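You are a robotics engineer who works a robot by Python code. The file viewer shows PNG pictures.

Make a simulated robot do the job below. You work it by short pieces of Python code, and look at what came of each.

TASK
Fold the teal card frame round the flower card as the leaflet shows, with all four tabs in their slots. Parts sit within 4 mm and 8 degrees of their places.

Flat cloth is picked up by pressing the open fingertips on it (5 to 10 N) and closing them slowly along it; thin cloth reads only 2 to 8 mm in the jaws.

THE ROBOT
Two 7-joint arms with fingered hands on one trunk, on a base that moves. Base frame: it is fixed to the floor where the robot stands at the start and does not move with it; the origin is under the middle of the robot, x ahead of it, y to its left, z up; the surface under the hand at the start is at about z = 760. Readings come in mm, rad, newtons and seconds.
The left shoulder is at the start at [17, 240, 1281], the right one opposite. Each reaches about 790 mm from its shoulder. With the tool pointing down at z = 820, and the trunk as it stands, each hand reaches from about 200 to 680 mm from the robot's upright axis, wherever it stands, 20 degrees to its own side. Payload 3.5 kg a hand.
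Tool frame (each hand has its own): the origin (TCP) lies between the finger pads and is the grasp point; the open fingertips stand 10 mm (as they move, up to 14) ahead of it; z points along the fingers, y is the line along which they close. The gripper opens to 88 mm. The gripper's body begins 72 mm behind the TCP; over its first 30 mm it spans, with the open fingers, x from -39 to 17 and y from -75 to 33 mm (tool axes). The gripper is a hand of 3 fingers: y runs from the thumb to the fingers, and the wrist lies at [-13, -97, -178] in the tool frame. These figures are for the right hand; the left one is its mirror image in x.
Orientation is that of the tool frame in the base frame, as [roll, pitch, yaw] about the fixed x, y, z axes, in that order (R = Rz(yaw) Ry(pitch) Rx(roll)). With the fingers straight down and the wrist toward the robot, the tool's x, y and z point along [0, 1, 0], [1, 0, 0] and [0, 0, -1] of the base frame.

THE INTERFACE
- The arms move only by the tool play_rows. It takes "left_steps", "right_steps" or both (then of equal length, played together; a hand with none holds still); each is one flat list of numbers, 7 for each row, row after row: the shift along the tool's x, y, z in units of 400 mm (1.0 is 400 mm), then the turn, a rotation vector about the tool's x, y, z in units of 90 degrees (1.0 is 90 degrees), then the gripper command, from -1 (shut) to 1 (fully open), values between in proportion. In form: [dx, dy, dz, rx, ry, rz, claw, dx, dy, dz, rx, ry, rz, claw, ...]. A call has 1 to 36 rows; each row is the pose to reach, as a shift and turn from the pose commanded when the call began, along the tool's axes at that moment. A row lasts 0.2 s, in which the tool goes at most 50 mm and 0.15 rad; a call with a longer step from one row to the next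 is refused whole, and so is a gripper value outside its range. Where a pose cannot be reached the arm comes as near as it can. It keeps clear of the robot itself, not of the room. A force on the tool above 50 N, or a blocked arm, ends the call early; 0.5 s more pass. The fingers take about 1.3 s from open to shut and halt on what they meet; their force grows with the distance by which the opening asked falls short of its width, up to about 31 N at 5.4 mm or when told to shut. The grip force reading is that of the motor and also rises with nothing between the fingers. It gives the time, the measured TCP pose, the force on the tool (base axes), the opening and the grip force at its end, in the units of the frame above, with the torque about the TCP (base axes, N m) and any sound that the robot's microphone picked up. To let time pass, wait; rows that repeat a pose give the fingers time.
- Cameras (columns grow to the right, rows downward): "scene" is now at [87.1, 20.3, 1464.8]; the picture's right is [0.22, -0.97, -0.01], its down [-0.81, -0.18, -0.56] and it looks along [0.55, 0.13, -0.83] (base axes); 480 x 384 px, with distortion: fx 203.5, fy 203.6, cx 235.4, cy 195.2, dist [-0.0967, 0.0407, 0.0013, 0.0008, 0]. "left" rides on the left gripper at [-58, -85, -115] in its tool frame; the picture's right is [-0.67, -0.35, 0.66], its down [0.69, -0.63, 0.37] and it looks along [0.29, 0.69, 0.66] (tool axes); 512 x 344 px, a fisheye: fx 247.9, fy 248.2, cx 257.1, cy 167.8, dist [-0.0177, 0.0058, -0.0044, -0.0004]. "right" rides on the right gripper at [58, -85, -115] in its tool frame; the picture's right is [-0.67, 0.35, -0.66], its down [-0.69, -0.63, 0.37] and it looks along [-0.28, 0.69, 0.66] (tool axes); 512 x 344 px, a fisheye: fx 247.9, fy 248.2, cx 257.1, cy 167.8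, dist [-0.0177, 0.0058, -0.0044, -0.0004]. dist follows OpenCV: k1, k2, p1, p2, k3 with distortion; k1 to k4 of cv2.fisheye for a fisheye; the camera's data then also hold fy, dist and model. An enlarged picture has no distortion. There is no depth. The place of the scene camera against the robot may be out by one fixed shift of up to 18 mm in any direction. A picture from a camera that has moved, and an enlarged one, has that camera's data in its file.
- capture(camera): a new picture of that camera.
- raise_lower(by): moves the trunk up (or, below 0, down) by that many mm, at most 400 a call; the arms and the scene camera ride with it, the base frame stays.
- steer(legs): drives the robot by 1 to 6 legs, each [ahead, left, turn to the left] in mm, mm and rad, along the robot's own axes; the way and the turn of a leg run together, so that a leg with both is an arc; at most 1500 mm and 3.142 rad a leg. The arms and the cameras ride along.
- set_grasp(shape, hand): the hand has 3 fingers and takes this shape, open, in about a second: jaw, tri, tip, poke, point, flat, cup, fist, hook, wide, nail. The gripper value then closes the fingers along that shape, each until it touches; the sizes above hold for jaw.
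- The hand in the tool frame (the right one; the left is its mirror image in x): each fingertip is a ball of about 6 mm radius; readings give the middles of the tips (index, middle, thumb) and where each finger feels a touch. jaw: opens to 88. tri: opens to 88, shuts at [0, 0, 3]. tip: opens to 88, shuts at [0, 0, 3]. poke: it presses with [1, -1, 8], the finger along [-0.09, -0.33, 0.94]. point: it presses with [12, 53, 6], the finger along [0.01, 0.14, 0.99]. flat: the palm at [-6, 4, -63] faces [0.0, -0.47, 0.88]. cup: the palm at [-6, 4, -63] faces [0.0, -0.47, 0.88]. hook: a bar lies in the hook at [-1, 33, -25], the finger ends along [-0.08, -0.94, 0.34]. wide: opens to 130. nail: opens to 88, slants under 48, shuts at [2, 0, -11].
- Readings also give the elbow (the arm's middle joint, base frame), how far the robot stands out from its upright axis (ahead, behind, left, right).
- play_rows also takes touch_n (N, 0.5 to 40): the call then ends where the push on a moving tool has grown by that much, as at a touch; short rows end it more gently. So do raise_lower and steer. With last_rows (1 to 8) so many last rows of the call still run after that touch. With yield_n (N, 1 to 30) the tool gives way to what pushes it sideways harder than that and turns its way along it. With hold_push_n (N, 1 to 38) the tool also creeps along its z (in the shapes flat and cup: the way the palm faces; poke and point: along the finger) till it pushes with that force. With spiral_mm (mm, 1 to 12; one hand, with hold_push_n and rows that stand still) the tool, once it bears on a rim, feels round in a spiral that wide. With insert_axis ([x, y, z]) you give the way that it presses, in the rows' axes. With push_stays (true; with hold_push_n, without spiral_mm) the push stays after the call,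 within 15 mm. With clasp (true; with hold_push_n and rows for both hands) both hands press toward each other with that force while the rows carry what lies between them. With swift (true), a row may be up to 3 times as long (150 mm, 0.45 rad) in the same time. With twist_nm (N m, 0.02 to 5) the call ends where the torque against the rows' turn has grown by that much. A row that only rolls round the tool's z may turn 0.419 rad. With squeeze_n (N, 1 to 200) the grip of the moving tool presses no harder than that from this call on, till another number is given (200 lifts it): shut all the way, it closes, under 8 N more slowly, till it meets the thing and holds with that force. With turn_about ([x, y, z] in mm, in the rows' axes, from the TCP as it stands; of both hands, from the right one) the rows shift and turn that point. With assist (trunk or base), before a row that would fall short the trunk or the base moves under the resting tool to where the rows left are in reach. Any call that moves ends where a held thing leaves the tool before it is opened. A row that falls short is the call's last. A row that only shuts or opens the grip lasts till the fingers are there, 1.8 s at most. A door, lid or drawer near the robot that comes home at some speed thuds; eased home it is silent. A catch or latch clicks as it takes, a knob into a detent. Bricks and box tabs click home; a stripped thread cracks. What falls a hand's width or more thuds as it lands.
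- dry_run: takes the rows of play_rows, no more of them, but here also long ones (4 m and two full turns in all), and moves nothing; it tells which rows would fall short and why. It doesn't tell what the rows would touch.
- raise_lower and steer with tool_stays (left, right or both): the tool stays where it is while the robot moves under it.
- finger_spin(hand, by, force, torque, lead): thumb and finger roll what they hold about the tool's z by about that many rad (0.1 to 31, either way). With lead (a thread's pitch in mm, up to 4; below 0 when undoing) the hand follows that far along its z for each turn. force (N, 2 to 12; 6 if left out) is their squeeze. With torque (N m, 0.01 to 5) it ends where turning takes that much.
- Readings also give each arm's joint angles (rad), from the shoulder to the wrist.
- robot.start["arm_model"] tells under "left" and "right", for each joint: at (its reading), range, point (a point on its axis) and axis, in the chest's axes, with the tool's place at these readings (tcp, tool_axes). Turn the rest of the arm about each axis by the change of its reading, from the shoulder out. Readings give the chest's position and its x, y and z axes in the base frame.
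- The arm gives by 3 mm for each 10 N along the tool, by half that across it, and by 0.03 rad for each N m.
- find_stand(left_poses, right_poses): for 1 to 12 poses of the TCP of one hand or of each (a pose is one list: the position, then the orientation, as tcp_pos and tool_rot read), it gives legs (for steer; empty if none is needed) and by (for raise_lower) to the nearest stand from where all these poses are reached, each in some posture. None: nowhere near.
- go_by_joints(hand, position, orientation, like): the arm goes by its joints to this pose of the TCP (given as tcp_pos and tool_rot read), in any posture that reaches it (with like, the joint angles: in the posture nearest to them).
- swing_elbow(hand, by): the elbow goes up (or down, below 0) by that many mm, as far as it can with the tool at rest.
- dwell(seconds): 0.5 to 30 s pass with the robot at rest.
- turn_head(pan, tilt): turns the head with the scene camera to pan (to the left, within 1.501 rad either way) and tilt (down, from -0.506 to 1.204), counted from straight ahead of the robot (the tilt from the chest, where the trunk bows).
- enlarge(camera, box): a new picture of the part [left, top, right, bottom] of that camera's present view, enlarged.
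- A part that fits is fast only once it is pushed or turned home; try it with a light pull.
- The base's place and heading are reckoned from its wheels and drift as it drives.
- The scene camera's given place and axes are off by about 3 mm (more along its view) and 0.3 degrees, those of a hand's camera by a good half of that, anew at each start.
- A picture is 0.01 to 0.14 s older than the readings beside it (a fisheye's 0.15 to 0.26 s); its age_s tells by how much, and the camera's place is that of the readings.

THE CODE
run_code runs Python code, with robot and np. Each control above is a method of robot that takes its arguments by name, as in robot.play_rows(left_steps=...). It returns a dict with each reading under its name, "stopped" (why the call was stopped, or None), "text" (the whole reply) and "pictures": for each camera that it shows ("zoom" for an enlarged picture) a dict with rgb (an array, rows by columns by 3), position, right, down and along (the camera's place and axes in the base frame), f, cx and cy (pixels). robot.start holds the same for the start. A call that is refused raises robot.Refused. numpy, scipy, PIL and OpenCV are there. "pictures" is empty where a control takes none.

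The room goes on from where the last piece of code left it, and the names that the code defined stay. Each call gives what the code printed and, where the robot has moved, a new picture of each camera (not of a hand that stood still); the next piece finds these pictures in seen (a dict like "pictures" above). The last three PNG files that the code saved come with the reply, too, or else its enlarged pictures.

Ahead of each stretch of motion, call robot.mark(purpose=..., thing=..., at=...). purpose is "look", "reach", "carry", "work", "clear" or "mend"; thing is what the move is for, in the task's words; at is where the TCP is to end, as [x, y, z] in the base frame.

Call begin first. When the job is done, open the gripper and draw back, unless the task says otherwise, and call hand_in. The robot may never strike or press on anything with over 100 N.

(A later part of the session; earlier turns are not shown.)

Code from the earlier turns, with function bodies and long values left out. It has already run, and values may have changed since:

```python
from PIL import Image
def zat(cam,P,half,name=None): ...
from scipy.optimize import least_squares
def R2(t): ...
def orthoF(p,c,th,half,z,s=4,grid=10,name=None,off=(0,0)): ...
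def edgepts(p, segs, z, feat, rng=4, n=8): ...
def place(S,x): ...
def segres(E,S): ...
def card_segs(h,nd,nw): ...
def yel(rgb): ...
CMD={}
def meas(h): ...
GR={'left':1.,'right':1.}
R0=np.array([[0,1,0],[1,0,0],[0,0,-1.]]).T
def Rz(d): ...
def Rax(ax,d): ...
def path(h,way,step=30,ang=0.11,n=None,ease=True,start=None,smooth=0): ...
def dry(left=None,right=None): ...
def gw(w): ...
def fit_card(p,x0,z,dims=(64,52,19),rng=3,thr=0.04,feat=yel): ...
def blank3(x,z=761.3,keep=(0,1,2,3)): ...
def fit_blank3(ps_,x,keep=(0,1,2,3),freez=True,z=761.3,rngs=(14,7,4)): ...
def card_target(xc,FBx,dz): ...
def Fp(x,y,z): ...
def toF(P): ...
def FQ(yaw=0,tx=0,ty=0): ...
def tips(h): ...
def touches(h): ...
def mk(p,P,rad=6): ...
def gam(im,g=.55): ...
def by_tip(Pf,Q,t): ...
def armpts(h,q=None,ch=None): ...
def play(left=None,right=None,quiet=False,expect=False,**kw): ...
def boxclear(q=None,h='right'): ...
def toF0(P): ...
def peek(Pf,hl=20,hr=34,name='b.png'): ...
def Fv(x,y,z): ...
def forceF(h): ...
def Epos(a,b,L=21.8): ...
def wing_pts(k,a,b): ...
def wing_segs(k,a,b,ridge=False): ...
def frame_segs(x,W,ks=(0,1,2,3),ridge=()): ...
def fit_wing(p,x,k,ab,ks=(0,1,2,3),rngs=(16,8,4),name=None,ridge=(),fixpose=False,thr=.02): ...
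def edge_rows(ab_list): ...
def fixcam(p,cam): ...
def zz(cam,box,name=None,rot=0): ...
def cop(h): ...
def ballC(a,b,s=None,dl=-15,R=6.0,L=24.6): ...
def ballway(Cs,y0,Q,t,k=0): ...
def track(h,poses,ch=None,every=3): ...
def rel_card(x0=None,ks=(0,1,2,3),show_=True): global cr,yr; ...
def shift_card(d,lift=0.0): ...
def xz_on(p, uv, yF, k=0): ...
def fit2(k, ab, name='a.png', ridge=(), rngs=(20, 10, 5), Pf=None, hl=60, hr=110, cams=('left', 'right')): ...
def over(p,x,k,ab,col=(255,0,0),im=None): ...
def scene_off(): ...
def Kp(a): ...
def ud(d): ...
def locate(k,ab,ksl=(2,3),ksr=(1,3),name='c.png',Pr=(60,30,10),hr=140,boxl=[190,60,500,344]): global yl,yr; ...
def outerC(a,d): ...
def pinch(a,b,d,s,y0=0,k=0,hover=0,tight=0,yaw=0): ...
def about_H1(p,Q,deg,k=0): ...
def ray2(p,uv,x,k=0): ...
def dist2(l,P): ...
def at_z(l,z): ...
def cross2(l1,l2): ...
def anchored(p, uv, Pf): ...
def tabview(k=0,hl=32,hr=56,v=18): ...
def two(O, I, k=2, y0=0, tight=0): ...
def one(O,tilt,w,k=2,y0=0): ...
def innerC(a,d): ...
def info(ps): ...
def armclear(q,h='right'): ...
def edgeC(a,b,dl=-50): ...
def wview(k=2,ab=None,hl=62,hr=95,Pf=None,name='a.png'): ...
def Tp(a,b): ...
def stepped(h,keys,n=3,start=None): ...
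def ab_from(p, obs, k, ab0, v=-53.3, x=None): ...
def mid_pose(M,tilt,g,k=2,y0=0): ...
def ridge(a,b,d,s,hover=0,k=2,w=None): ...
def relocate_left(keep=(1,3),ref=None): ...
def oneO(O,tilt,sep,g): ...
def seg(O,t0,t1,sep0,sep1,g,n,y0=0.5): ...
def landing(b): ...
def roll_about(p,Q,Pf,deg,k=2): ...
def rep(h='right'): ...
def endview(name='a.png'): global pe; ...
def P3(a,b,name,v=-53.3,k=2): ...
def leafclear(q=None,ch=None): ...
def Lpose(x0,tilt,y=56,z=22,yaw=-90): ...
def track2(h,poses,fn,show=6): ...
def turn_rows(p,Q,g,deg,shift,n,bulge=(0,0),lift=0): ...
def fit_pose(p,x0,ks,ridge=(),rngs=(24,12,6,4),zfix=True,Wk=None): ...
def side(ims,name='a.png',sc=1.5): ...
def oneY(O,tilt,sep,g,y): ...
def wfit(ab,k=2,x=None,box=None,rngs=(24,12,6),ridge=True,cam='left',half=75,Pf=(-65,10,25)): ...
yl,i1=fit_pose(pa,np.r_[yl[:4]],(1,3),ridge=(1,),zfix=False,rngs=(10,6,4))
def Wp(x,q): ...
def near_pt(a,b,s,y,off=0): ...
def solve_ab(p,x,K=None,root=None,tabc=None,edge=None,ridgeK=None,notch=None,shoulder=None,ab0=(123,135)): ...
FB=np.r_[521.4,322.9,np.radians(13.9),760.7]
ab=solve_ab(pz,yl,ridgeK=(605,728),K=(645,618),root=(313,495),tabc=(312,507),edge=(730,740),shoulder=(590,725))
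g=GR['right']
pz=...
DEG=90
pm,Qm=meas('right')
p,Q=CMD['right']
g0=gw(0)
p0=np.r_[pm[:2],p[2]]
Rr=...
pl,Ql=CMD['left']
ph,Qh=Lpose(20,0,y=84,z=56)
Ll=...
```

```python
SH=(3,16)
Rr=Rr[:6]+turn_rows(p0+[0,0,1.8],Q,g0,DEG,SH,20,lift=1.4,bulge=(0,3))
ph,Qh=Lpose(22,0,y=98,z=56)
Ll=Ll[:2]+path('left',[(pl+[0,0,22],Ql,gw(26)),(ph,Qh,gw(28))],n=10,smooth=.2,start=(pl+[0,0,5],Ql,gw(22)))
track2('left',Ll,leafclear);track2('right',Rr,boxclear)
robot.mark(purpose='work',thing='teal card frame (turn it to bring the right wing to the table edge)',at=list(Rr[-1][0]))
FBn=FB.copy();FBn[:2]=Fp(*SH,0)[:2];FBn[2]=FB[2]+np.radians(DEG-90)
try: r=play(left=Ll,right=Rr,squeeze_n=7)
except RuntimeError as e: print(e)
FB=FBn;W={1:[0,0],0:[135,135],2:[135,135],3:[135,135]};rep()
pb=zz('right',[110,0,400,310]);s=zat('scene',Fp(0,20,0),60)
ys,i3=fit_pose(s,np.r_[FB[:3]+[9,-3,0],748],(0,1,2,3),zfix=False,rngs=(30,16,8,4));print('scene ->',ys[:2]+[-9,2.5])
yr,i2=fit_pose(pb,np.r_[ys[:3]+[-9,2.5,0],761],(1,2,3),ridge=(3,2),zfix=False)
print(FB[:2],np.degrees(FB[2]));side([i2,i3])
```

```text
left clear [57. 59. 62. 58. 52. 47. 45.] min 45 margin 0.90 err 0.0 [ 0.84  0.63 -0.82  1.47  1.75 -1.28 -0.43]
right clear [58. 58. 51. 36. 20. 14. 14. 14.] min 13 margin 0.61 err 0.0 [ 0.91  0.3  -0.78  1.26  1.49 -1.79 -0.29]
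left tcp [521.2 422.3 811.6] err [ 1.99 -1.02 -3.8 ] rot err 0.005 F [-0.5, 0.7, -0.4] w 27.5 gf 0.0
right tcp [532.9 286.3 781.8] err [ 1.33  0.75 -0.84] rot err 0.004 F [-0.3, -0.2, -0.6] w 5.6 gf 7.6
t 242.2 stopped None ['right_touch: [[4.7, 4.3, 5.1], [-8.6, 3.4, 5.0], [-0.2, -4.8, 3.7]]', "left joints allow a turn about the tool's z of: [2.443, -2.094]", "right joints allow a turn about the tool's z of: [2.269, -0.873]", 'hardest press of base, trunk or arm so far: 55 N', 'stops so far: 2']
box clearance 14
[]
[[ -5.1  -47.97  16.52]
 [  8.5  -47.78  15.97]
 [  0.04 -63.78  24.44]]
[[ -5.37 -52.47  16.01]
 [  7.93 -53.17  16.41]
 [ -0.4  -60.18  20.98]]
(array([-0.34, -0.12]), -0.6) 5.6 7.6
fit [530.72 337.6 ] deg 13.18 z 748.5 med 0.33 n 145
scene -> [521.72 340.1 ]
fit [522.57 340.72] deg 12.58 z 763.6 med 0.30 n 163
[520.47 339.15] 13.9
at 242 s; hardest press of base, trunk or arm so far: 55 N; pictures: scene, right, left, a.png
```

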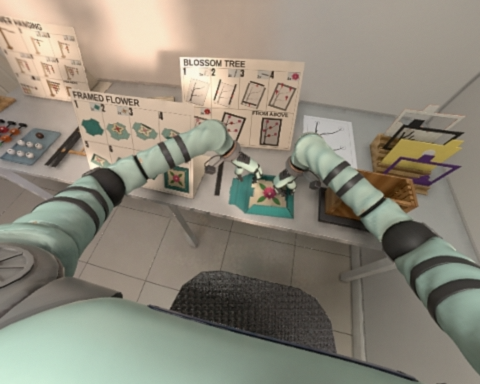

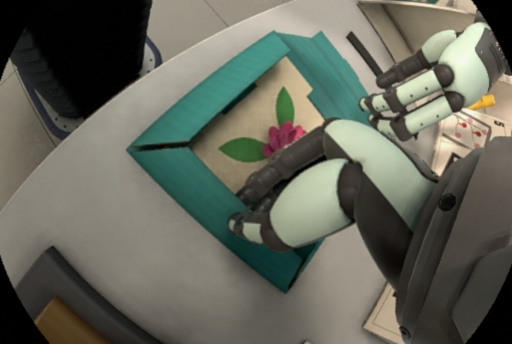

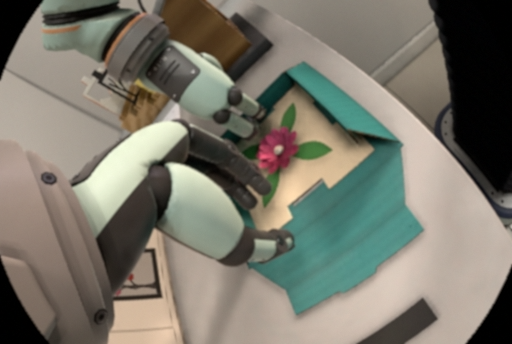

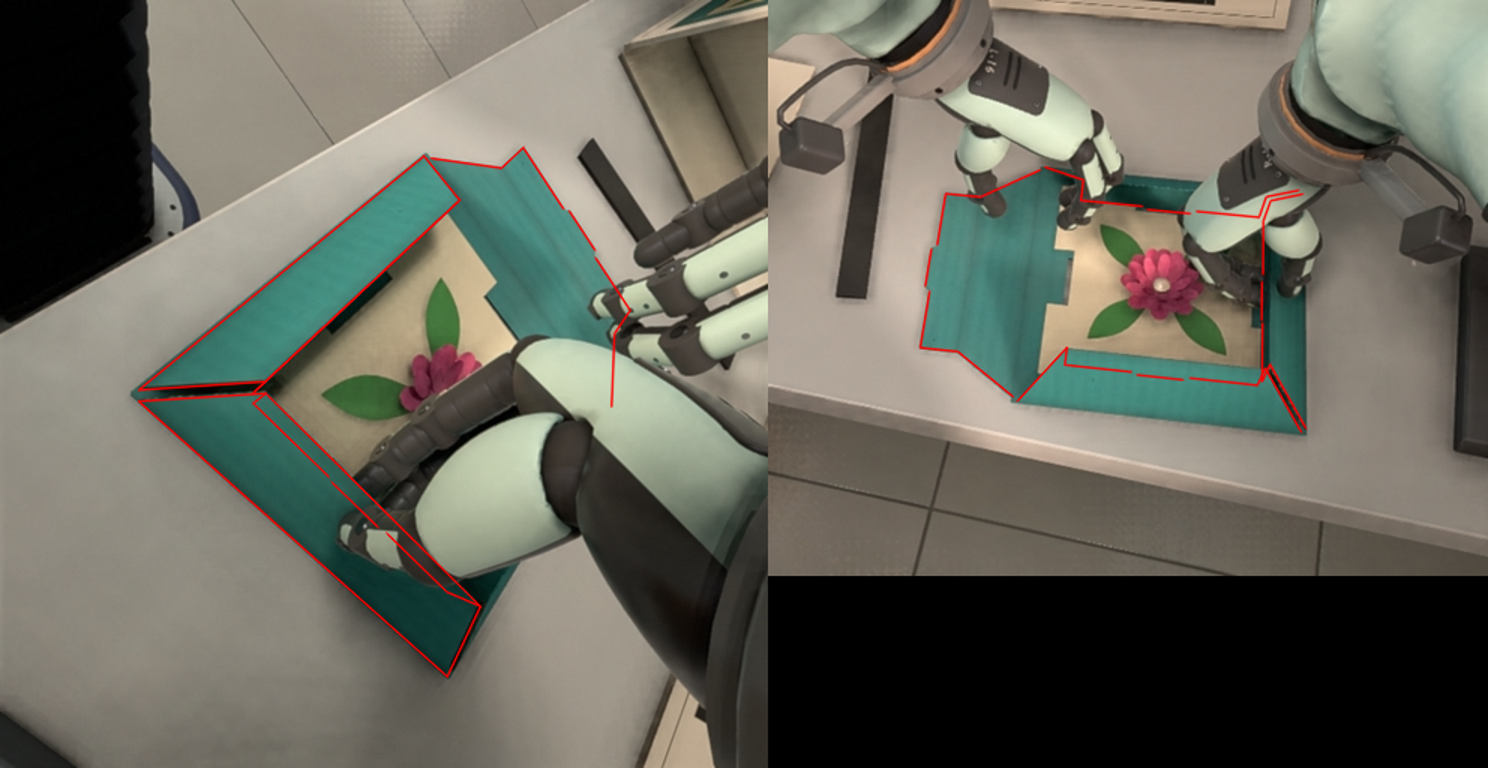

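```python
FB=np.r_[522.2,340.4,np.radians(12.9),760.7]
p,Q=CMD['right']
kp=mid_pose(np.array([57.3,19.0]),24,gw(14))
hov=(kp[0]+[0,0,21],kp[1],gw(14))
Qm_=Rz(np.degrees(FB[2])+48)@Rax([0,1,0],24)@R0
pre=[(p+[0,0,-1.6],Q,GR['right']),(p+[0,0,-1.6],Q,gw(13))]
Rr=pre+path('right',[(p+[0,0,22],Q,gw(14)),(Fp(-34,-34,54),Qm_,gw(14)),hov],n=17,smooth=1.2,start=pre[-1])
print([toF(x[0]).round() for x in Rr[::2]])
track2('right',Rr,boxclear)
robot.mark(purpose='reach',thing='teal card frame (ridge for the second quarter turn)',at=list(hov[0]))
r=play(right=Rr)
s=zat('scene',Fp(0,20,0),60);pb=zz('right',[60,0,400,344])
ys,i3=fit_pose(s,ys,(0,1,2,3),zfix=False,rngs=(20,10,4));print('scene ->',ys[:2]+[-9,2.5])
yr,i2=fit_pose(pb,np.r_[ys[:3]+[-9,2.5,0],761],(1,2),ridge=(2,),zfix=False)
side([i2,i3])
```

```text
[array([ -3., -56.,  22.]), array([ -3., -55.,  37.]), array([ -9., -52.,  47.]), array([-17., -46.,  49.]), array([-26., -39.,  52.]), array([-35., -31.,  53.]), array([-42., -22.,  50.]), array([-48., -13.,  47.]), array([-52.,  -5.,  45.]), array([-56.,   1.,  43.])]
right clear [13. 25. 31. 37. 42. 50. 58. 58.] min 13 margin 0.64 err 0.0 [ 0.78  0.24 -0.82  1.6   1.19 -2.09  1.67]
right tcp [469.3 330.9 801.1] err [ 1.99  2.05 -1.04] rot err 0.003 F [0.1, 0.3, 0.6] w 12.9 gf 0.2
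t 247.1 stopped None ["right joints allow a turn about the tool's z of: [0.698, -2.094]", 'hardest press of base, trunk or arm so far: 55 N', 'stops so far: 2']
box clearance 59
fit [530.12 337.94] deg 13.38 z 747.0 med 0.58 n 143
scene -> [521.12 340.44]
fit [520.39 339.82] deg 13.12 z 763.4 med 0.22 n 118
at 247 s; hardest press of base, trunk or arm so far: 55 N; pictures: scene, right, a.png
```

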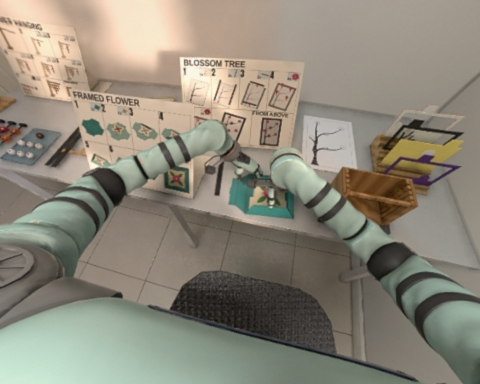

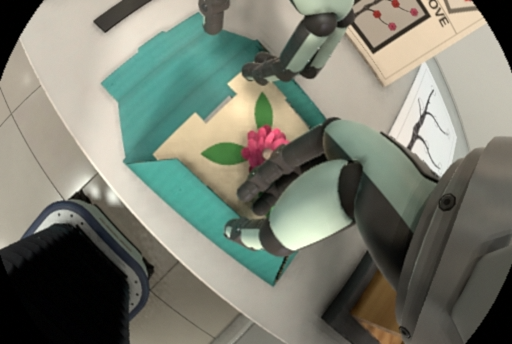

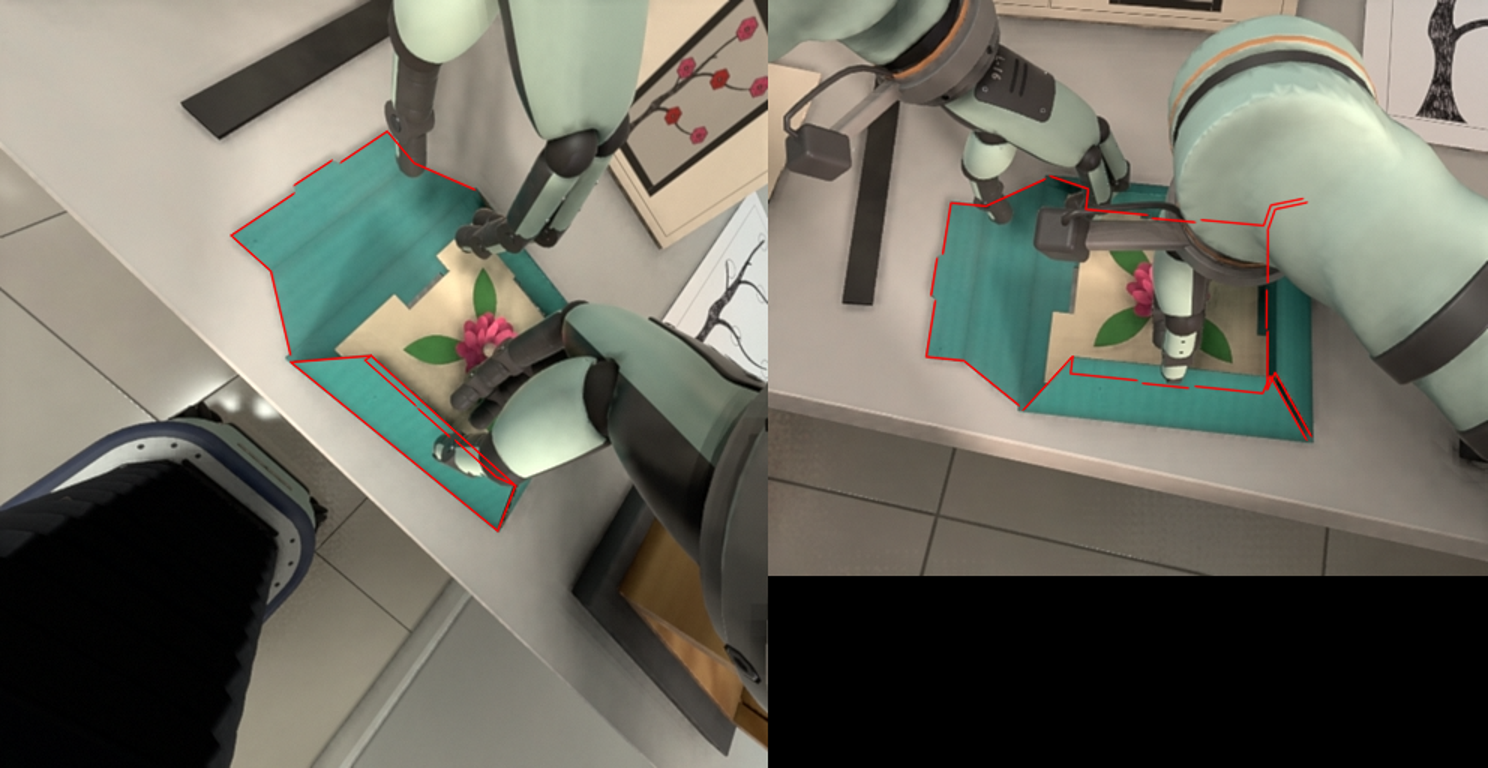

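```python
FB=np.r_[520.8,340.2,np.radians(13.2),760.7]
kp=mid_pose(np.array([58.0,19.2]),24,gw(14),y0=-1)
p0,Q=kp[0],kp[1];g0=gw(0);SH=(2,-4);DEG=90
Rr=path('right',[kp],n=5)+[(p0,Q,gw(7)),(p0,Q,g0),(p0,Q,g0),(p0+[0,0,.8],Q,g0)]+turn_rows(p0+[0,0,.8],Q,g0,DEG,SH,20,lift=1.0)
track2('right',Rr,boxclear)
robot.mark(purpose='work',thing='teal card frame (turn it to bring the right wing to the table edge)',at=list(Rr[-1][0]))
FBn=FB.copy();FBn[:2]=Fp(*SH,0)[:2];FBn[2]=FB[2]+np.radians(DEG-90)
try: r=play(right=Rr,squeeze_n=7)
except RuntimeError as e: print(e)
FB=FBn;W={2:[0,0],0:[135,135],1:[135,135],3:[135,135]};rep()
pb=zz('right',[110,0,400,310]);s=zat('scene',Fp(-20,0,0),60)
ys,i3=fit_pose(s,np.r_[FB[:3]+[9,-3,0],748],(0,1,2,3),zfix=False,rngs=(30,16,8,4));print('scene ->',ys[:2]+[-9,2.5])
yr,i2=fit_pose(pb,np.r_[ys[:3]+[-9,2.5,0],761],(2,3),ridge=(3,),zfix=False)
print(FB[:2],np.degrees(FB[2]));side([i2,i3])
```

```text
right clear [59. 57. 58. 48. 33. 20. 16. 17. 17.] min 16 margin 0.63 err 0.0 [ 0.94  0.34 -0.84  1.25  1.52 -1.73 -0.29]
right tcp [538.3 280.5 782.3] err [ 1.67 -0.98 -0.84] rot err 0.006 F [-0.2, -0.2, -0.7] w 8.0 gf 7.0
t 253.6 stopped None ['right_touch: [[4.9, 3.9, 4.5], [-9.8, 3.3, 4.3], [0.5, -3.4, 4.2]]', "right joints allow a turn about the tool's z of: [2.269, -0.873]", 'hardest press of base, trunk or arm so far: 55 N', 'stops so far: 2']
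box clearance 16
[]
[[ -3.9  -51.98  17.01]
 [ 10.91 -50.66  17.32]
 [  1.68 -66.62  24.95]]
[[ -3.51 -56.38  17.22]
 [ 11.19 -56.9   17.59]
 [  0.88 -62.94  20.46]]
(array([-0.24, -0.15]), -0.7) 8.0 7.0
fit [530.   332.18] deg 14.25 z 750.9 med 0.41 n 176
scene -> [521.   334.68]
fit [523.42 337.12] deg 13.74 z 763.1 med 0.32 n 106
[523.66 336.76] 13.2
at 254 s; hardest press of base, trunk or arm so far: 55 N; pictures: scene, right, a.png
```

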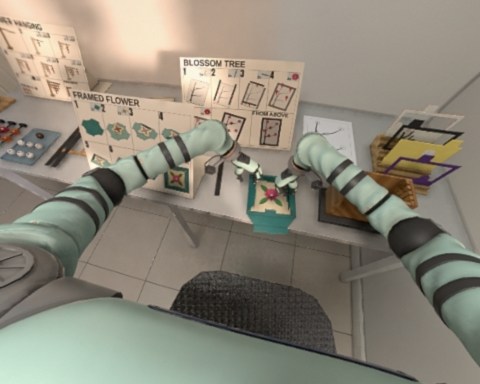

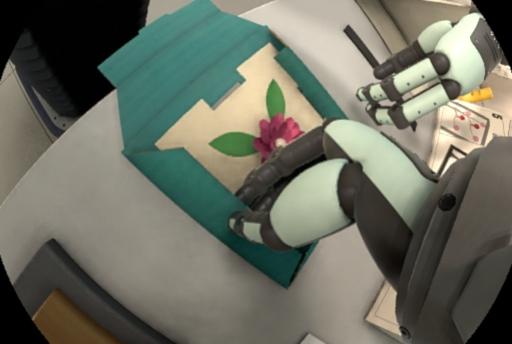

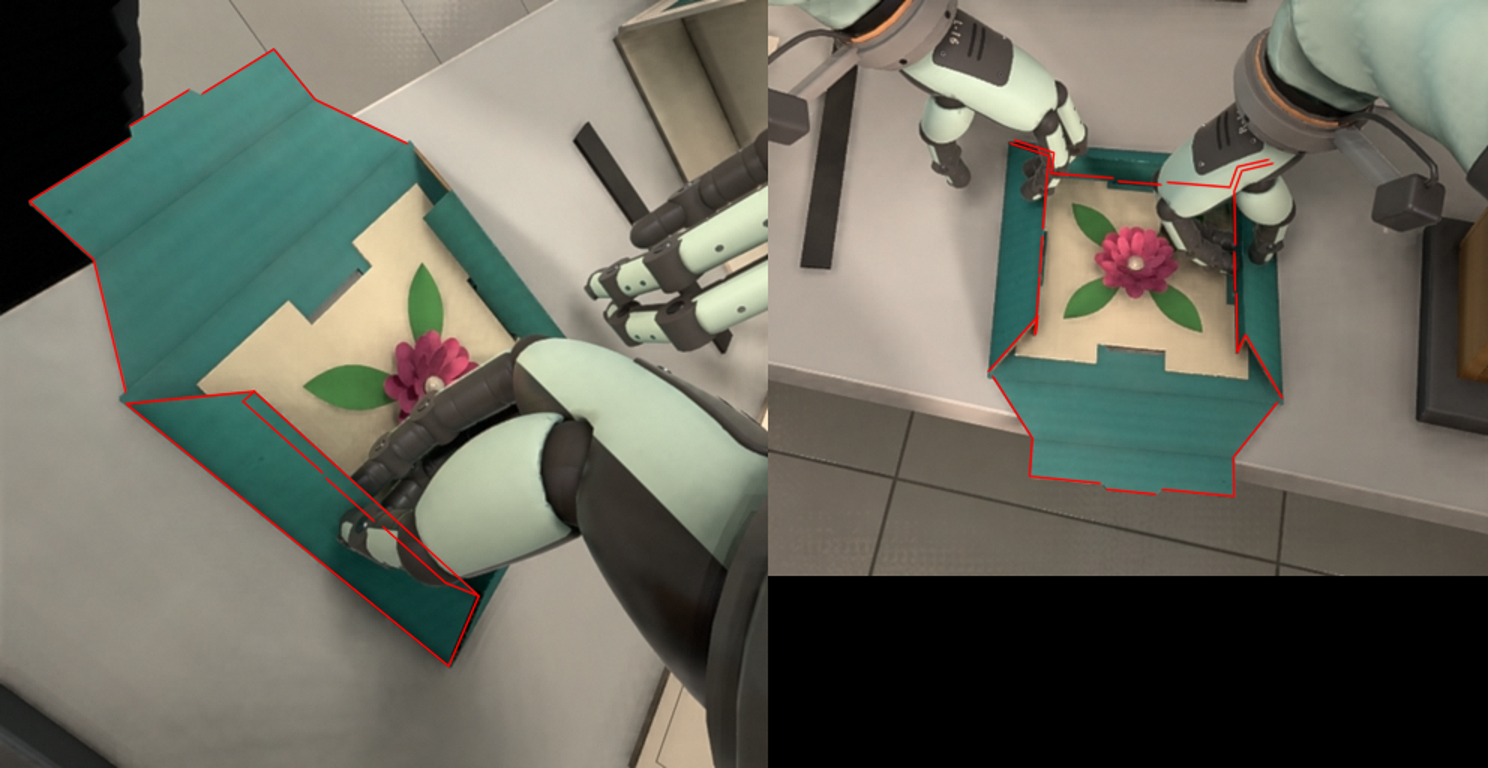

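```python
pb2=zz('right',[140,30,330,220])
yr2,_=fit_pose(pb2,yr,(2,3),ridge=(3,),zfix=False,rngs=(8,4))
cr=fit_card(pb2,np.r_[yr2[:2]+R2(yr2[2])@[-3,0],yr2[2]],yr2[3]+2.0,dims=(64.9,52.8,19),rng=4)
print('card in F',R2(-yr2[2])@(cr[:2]-yr2[:2]),np.degrees(cr[2]-yr2[2]))
orthoF(pb2,yr2,yr2[2],85,yr2[3]+1.3,6,name='a.png',off=(-20,0));
```

```text
fit [521.47 337.6 ] deg 15.08 z 761.8 med 0.12 n 24
card [520.58 338.44] deg 12.99 scale 0.9897 med 0.22 n 73
card in F [-0.64  1.04] -2.0873996937186536
at 254 s; hardest press of base, trunk or arm so far: 55 N; pictures: a.png
```

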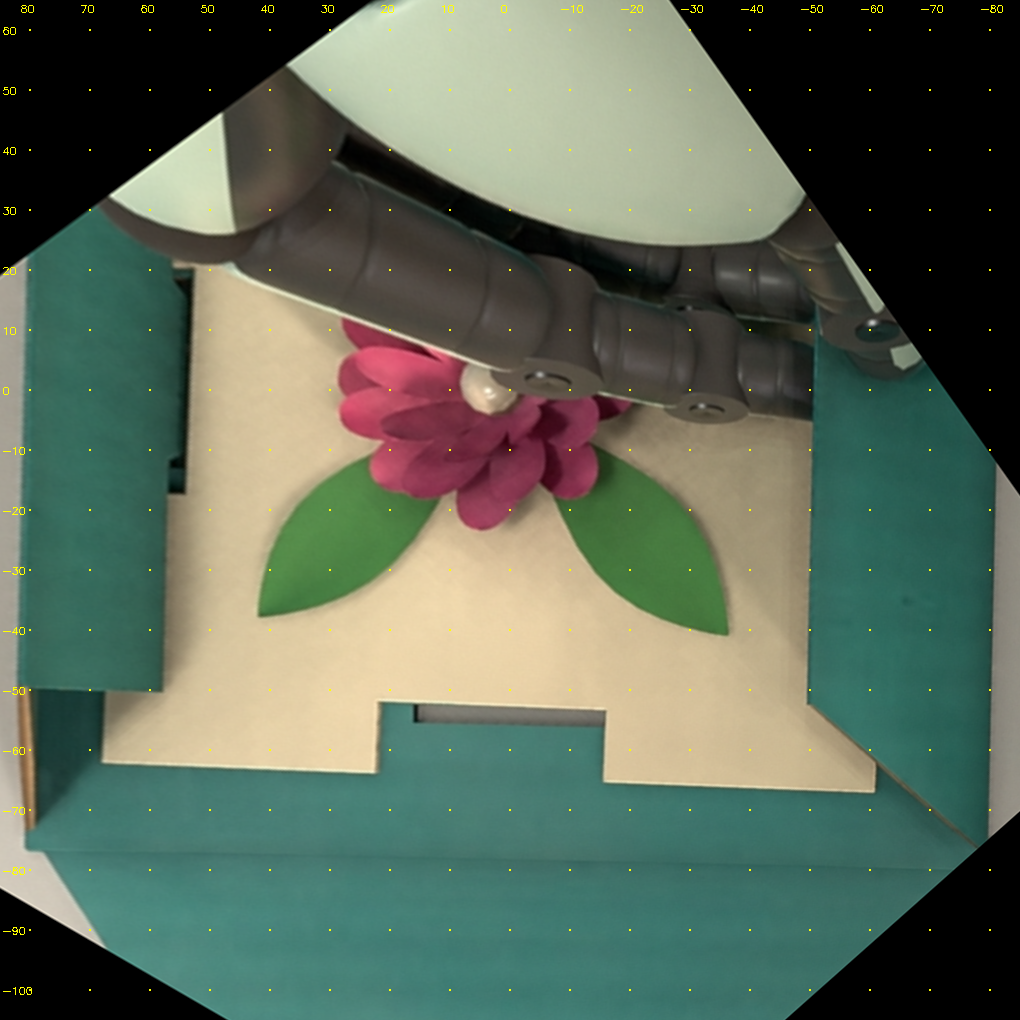

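```python
FB=np.r_[523.0,336.6,np.radians(13.9),760.7]
p,Q=CMD['right']
Qf=FQ(-15);FC=np.array([-1.9,1.9]);pf=Fp(*FC,15)-Qf@[-5,-1.5,0]
hov=(pf+[0,0,30],Qf,gw(62))
Qm_=Rz(np.degrees(FB[2])+55)@Rax([0,1,0],16)@R0
pre=[(p+[0,0,-1.4],Q,GR['right']),(p+[0,0,-1.4],Q,gw(14))]
Rr=pre+path('right',[(p+[0,0,22],Q,gw(15)),(Fp(-8,-36,58),Qm_,gw(24)),(Fp(-2,-8,56),FQ(8,ty=3),gw(50)),hov],n=21,smooth=1.2,start=pre[-1])
ph,Qh=Lpose(20,0,y=63,z=46)
Ll=[(*CMD['left'],GR['left'])]*16+path('left',[(ph,Qh,gw(26))],n=7)
print([toF(x[0]).round() for x in Rr[::2]])
track2('right',Rr,boxclear);track2('left',Ll,leafclear)
kl=Lpose(20,0,y=61,z=22)
d=dry(left=Ll+[(*kl,gw(24))],right=Rr+[(pf,Qf,gw(62))])
```

```text
[array([ -0., -57.,  22.]), array([ -0., -57.,  37.]), array([ -2., -53.,  48.]), array([ -4., -47.,  52.]), array([ -6., -40.,  56.]), array([ -7., -32.,  58.]), array([ -6., -25.,  57.]), array([ -4., -18.,  57.]), array([ -3., -11.,  56.]), array([-1., -4., 53.]), array([-0.,  2., 49.]), array([ 1.,  6., 45.])]
right clear [16. 29. 32. 34. 36. 48. 68. 89. 95.] min 16 margin 0.48 err 0.0 [ 0.64  0.08 -0.75  1.58  0.47 -1.9   1.67]
left clear [45. 45. 45. 45. 45. 45. 48. 51. 52.] min 45 margin 0.97 err 0.0 [ 0.86  0.56 -0.84  1.4   1.71 -1.26 -0.44]
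every row is in reach
left fingertips at the last pose, as now bent (base frame): [[528.0, 380.0, 774.0], [542.0, 383.0, 774.0], [523.0, 420.0, 773.0]]
right fingertips at the last pose, as now bent (base frame): [[531.0, 348.0, 771.0], [532.0, 333.0, 772.0], [515.0, 343.0, 772.0]]
at 254 s; hardest press of base, trunk or arm so far: 55 N; pictures: scene
```

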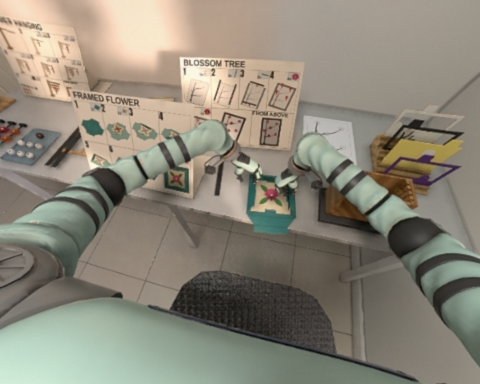

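```python
pf=Fp(FC[0]-1.5,FC[1],15)-Qf@[-5,-1.5,0]
hov=(pf+[0,0,28],Qf,gw(57))
Rr=pre+path('right',[(p+[0,0,22],Q,gw(15)),(Fp(-8,-36,58),Qm_,gw(24)),(Fp(-3,-8,56),FQ(8,ty=3),gw(46)),hov],n=21,smooth=1.2,start=pre[-1])
robot.mark(purpose='mend',thing='flower card (recentre it in the frame)',at=list(pf))
r=play(left=Ll,right=Rr)
s=zat('scene',Fp(-20,0,0),60);pb=zz('right',[60,0,400,344])
ys,i3=fit_pose(s,ys,(0,1,2,3),zfix=False,rngs=(20,10,4));print('scene ->',ys[:2]+[-9,2.5])
yr,i2=fit_pose(pb,np.r_[FB[:3],762],(1,2,3),ridge=(1,),zfix=False)
side([i2,i3])
```

```text
left tcp [527.7 402.9 801.8] err [ 0.42  0.34 -3.6 ] rot err 0.005 F [0.8, 1.5, 0.7] w 26.8 gf 0.0
right tcp [522.7 343.4 800.8] err [ 1.86  0.8  -1.6 ] rot err 0.004 F [-0.6, 1.0, 0.7] w 54.5 gf 0.1
t 259.3 stopped None ["left joints allow a turn about the tool's z of: [1.396, -1.047]", "right joints allow a turn about the tool's z of: [0.524, -2.793]", 'hardest press of base, trunk or arm so far: 55 N', 'stops so far: 2']
box clearance 88
fit [528.79 331.85] deg 14.08 z 754.6 med 0.32 n 144
scene -> [519.79 334.35]
fit [522.13 336.18] deg 14.24 z 760.4 med 0.42 n 106
at 259 s; hardest press of base, trunk or arm so far: 55 N; pictures: scene, right, left, a.png
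```

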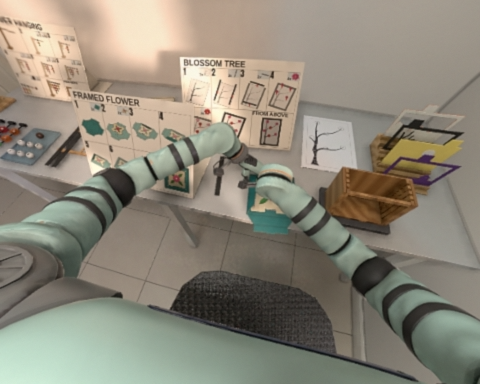

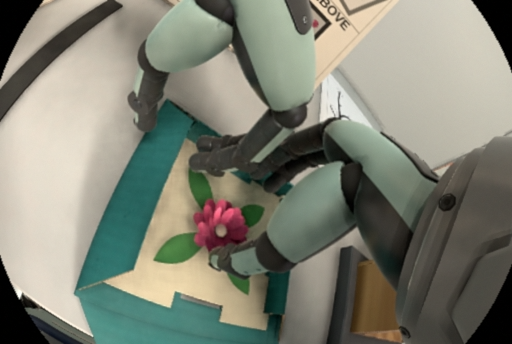

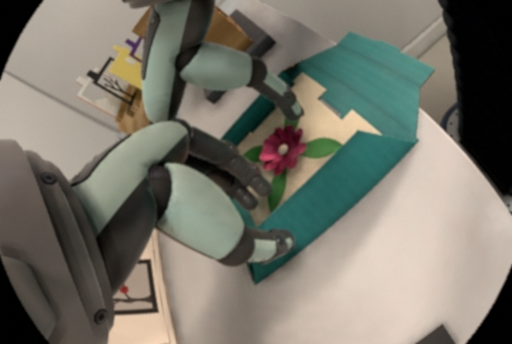

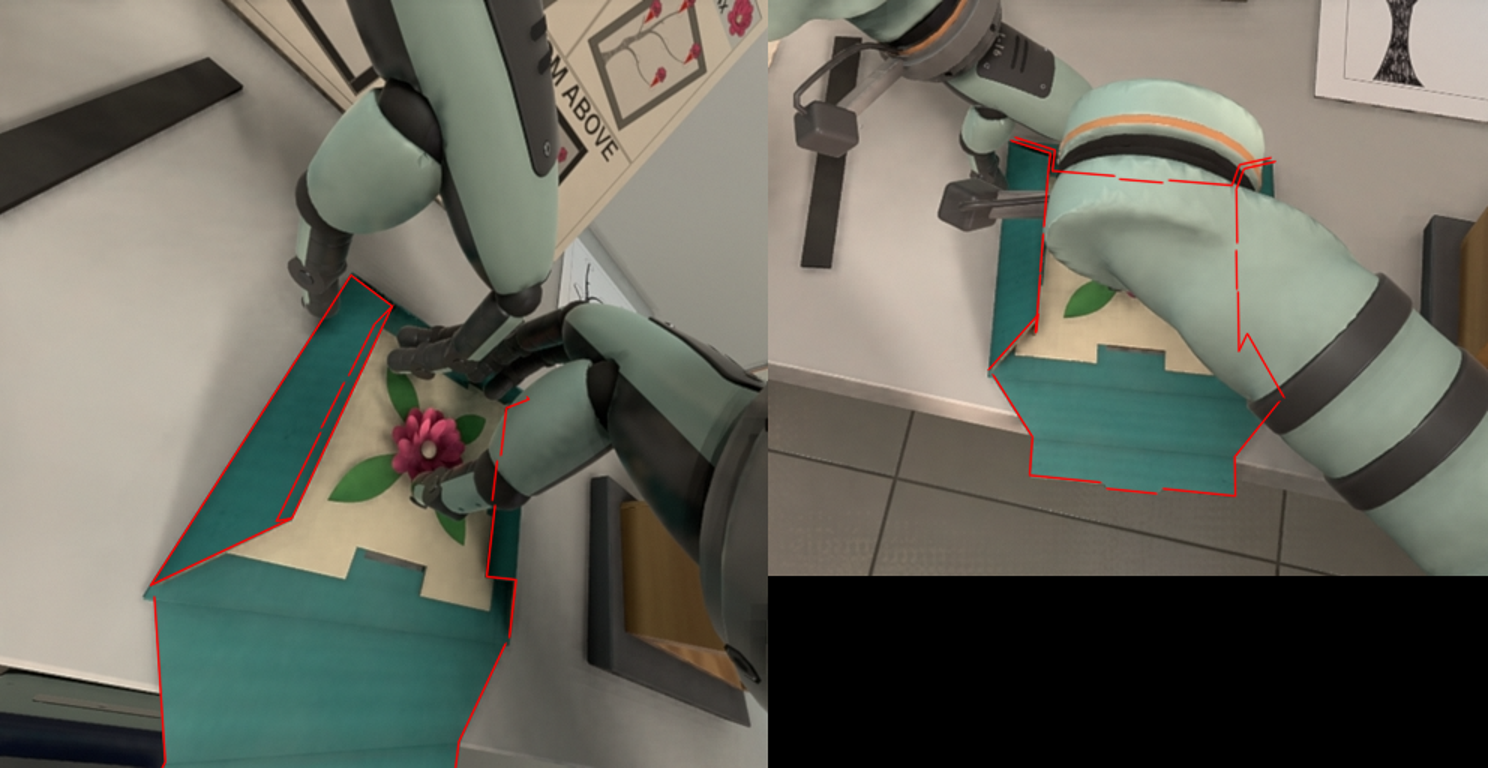

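```python
FB=np.r_[522.3,336.2,np.radians(14.1),760.7]
ph,Qh=Lpose(20,0,y=60,z=25)
Qf=FQ(-15);pf=Fp(FC[0]-2.2,FC[1]-.5,16.2)-Qf@[-5,-1.5,0]
Ll=path('left',[(ph,Qh,gw(24))],n=6)+[(ph,Qh,gw(14)),(ph,Qh,gw(0))]
Rr=path('right',[(pf,Qf,gw(57))],n=7)
r=play(left=Ll,right=Rr,squeeze_n=8)
p,Q=CMD['left']
robot.mark(purpose='work',thing='teal card frame (hold it down)',at=list(p))
r=play(left=[(p,Q,gw(0))]*4,hold_push_n=11,push_stays=True,insert_axis=list(Q.T@[0,0,-1]),squeeze_n=8)
rep('left');rep('right')
pb=zz('right',[30,60,330,344])
yr,i2=fit_pose(pb,np.r_[FB[:3],761],(1,2,3),ridge=(1,),zfix=False)
side([i2],sc=2)
```

```text
left tcp [528.8 399.8 778.7] err [ 1.72  0.54 -5.7 ] rot err 0.004 F [0.4, -0.4, 0.7] w 7.7 gf 8.2
right tcp [520.7 341.1 773.1] err [ 1.14 -0.43 -2.5 ] rot err 0.005 F [-1.3, 0.3, 0.3] w 54.5 gf 0.1
t 262.3 stopped None ['left_touch: [[-5.2, 6.2, 2.8], [9.2, 5.5, 4.3], [-0.2, -6.5, 5.1]]', "left joints allow a turn about the tool's z of: [1.222, -1.047]", "right joints allow a turn about the tool's z of: [0.698, -2.618]", 'hardest press of base, trunk or arm so far: 55 N', 'stops so far: 2']
box clearance 86
left tcp [527.8 398.8 778.9] err [0. 0. 0.] rot err 0.000 F [-0.8, 0.4, 10.0] w 7.7 gf 7.9
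t 263.2 stopped None ['left_touch: [[-5.3, 6.7, 3.3], [8.5, 5.0, 2.5], [0.7, -6.9, 6.2]]', "left joints allow a turn about the tool's z of: [1.222, -1.047]", 'hardest press of base, trunk or arm so far: 55 N', 'stops so far: 2']
box clearance 86
[]
[[15.84 50.34 17.41]
 [29.75 50.72 15.95]
 [20.33 68.57 17.98]]
[[15.33 52.63 16.2 ]
 [29.12 54.42 17.04]
 [21.26 66.26 13.28]]
(array([-0.68,  0.58]), 10.0) 7.7 7.9
[]
[[ 33.7    1.17  11.14]
 [ 29.52 -11.58  10.08]
 [-34.25  13.49  11.65]]
[]
(array([-0.32, -0.85]), -0.5) 54.5 0.0
fit [522.87 334.92] deg 15.19 z 762.1 med 0.24 n 129
at 263 s; hardest press of base, trunk or arm so far: 55 N; pictures: scene, right, left, a.png
```

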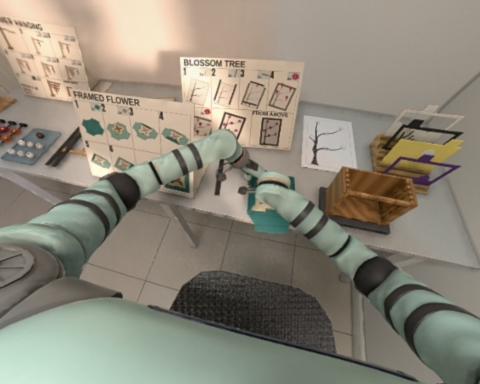

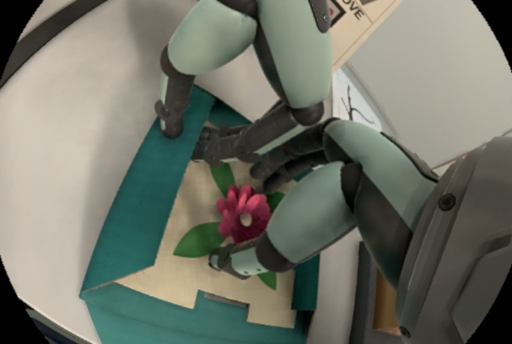

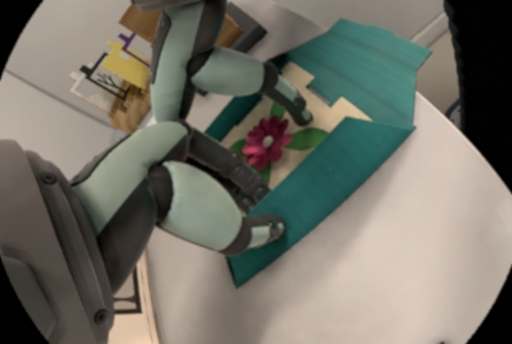

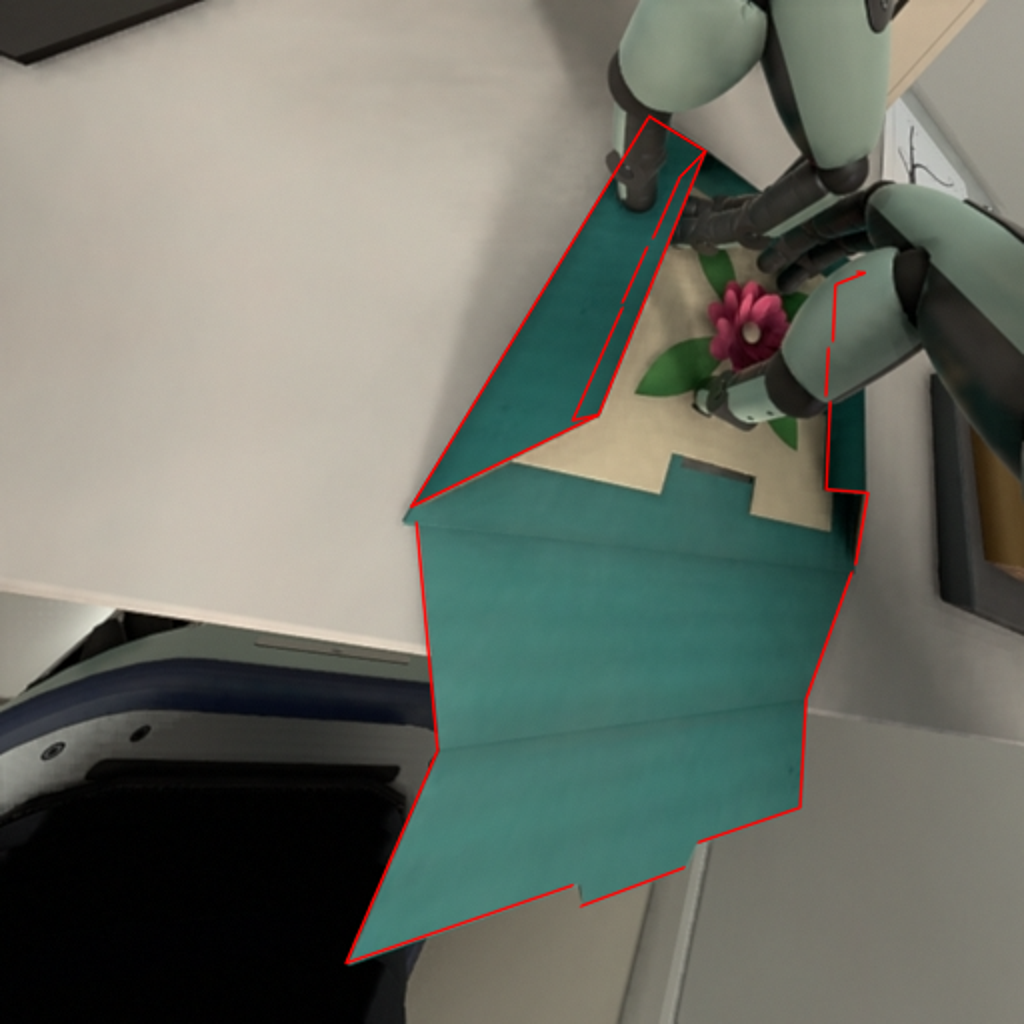

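```python
FB=np.r_[522.8,335.2,np.radians(15.0),760.7]
p,Q=CMD['right']
robot.mark(purpose='mend',thing='flower card (recentre it in the frame)',at=list(p))
r=play(right=[(p+[0,0,.5],Q,gw(30))]*2,squeeze_n=4);rep()
def card_off(box=[30,60,330,344],box2=[110,180,310,344],ks=(1,2,3),x0=None,show=True):
    global yr,cr
    pb=zz('right',box);pb2=zz('right',box2)
    yr,i2=fit_pose(pb,np.r_[FB[:3],761.5],ks,ridge=(1,),zfix=False,rngs=(12,6,4))
    x=np.r_[yr[:2]+R2(yr[2])@(x0 if x0 is not None else [-1,1]),yr[2]]
    S0=card_segs(64.9,52.8,19)[10:15]
    for rng in (3.5,2,1.5):
        E=edgepts(pb2,place(S0,x),yr[3]+1.9,yel(pb2['rgb']),rng=rng,n=12);E=E[E[:,3]>.04]
        so=least_squares(lambda y: segres(E,place(S0,y)),x,loss='cauchy',f_scale=.3);x=so.x
    cr=x;d=R2(-yr[2])@(cr[:2]-yr[:2]),np.degrees(cr[2]-yr[2]);print('card in F',d,'med %.2f n %d'%(np.median(np.abs(so.fun)),len(E)))
    if show: orthoF(pb2,yr,yr[2],60,yr[3]+.65,8,name='a.png',off=(-45,0))
    return d
d=card_off()
```

```text
right tcp [520.6 340.8 773.5] err [ 1.04 -0.73 -2.6 ] rot err 0.005 F [1.1, 0.3, -0.4] w 37.9 gf 3.0
t 264.5 stopped None ['left_touch: [[-4.1, 6.0, 3.0], [8.5, 5.5, 3.5], [1.2, -7.6, 6.1]]', 'right_touch: [[2.3, 20.8, 2.9], [-9.1, 21.5, 4.4], [-0.3, -21.4, 2.6]]', "right joints allow a turn about the tool's z of: [0.698, -2.618]", 'hardest press of base, trunk or arm so far: 55 N', 'stops so far: 2']
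box clearance 86
[]
[[ 23.26   4.17  11.32]
 [ 21.71 -10.27   9.37]
 [-25.54  14.28  11.45]]
[[ 19.95   2.42  11.23]
 [ 17.47  -8.73   9.76]
 [-21.32  11.61  11.47]]
(array([1.14, 0.01]), -0.4) 37.9 3.0
fit [522.87 334.41] deg 15.07 z 761.9 med 0.27 n 127
card in F (array([-1.94,  1.45]), np.float64(-2.189674077546226)) med 0.09 n 59
at 265 s; hardest press of base, trunk or arm so far: 55 N; pictures: scene, right, a.png
```

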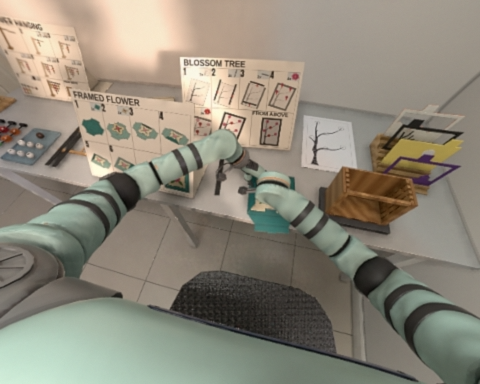

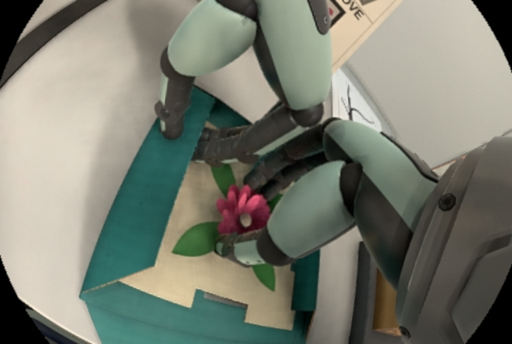

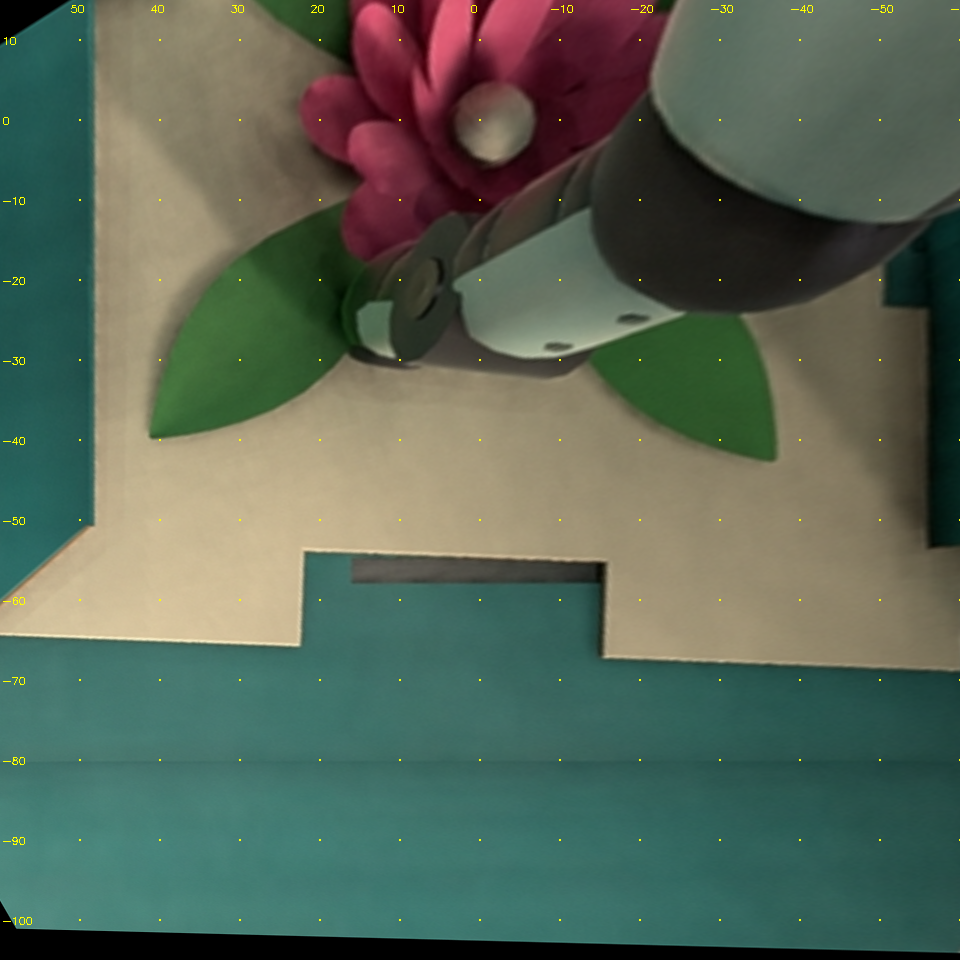

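```python
r=shift_card((d[0]-np.array([.5,0]),d[1]));rep();d=card_off(x0=[.3,0])
```

```text
right tcp [522.3 340.8 775.8] err [ 0.22  0.04 -0.3 ] rot err 0.005 F [0.1, 0.0, 0.3] w 37.7 gf 3.2
t 265.7 stopped None ['left_touch: [[-5.3, 5.8, 2.7], [8.8, 6.0, 3.2], [1.7, -7.9, 6.7]]', 'right_touch: [[3.4, 19.2, 3.3], [-8.5, 20.8, 4.2], [-0.5, -21.3, 2.6]]', "right joints allow a turn about the tool's z of: [0.698, -2.618]", 'hardest press of base, trunk or arm so far: 55 N', 'stops so far: 2']
box clearance 81
[]
[[ 24.96   4.63  13.65]
 [ 24.62 -10.43  12.32]
 [-23.56  11.33  15.26]]
[[ 20.43   4.21  13.14]
 [ 19.11  -7.72  12.22]
 [-19.82  10.19  13.77]]
(array([ 0.1 , -0.03]), 0.3) 37.7 3.2
fit [522.42 334.95] deg 14.95 z 761.7 med 0.28 n 130
card in F (array([-0.86,  0.45]), np.float64(-1.0890529856200153)) med 0.11 n 60
at 266 s; hardest press of base, trunk or arm so far: 55 N; pictures: scene, a.png
```

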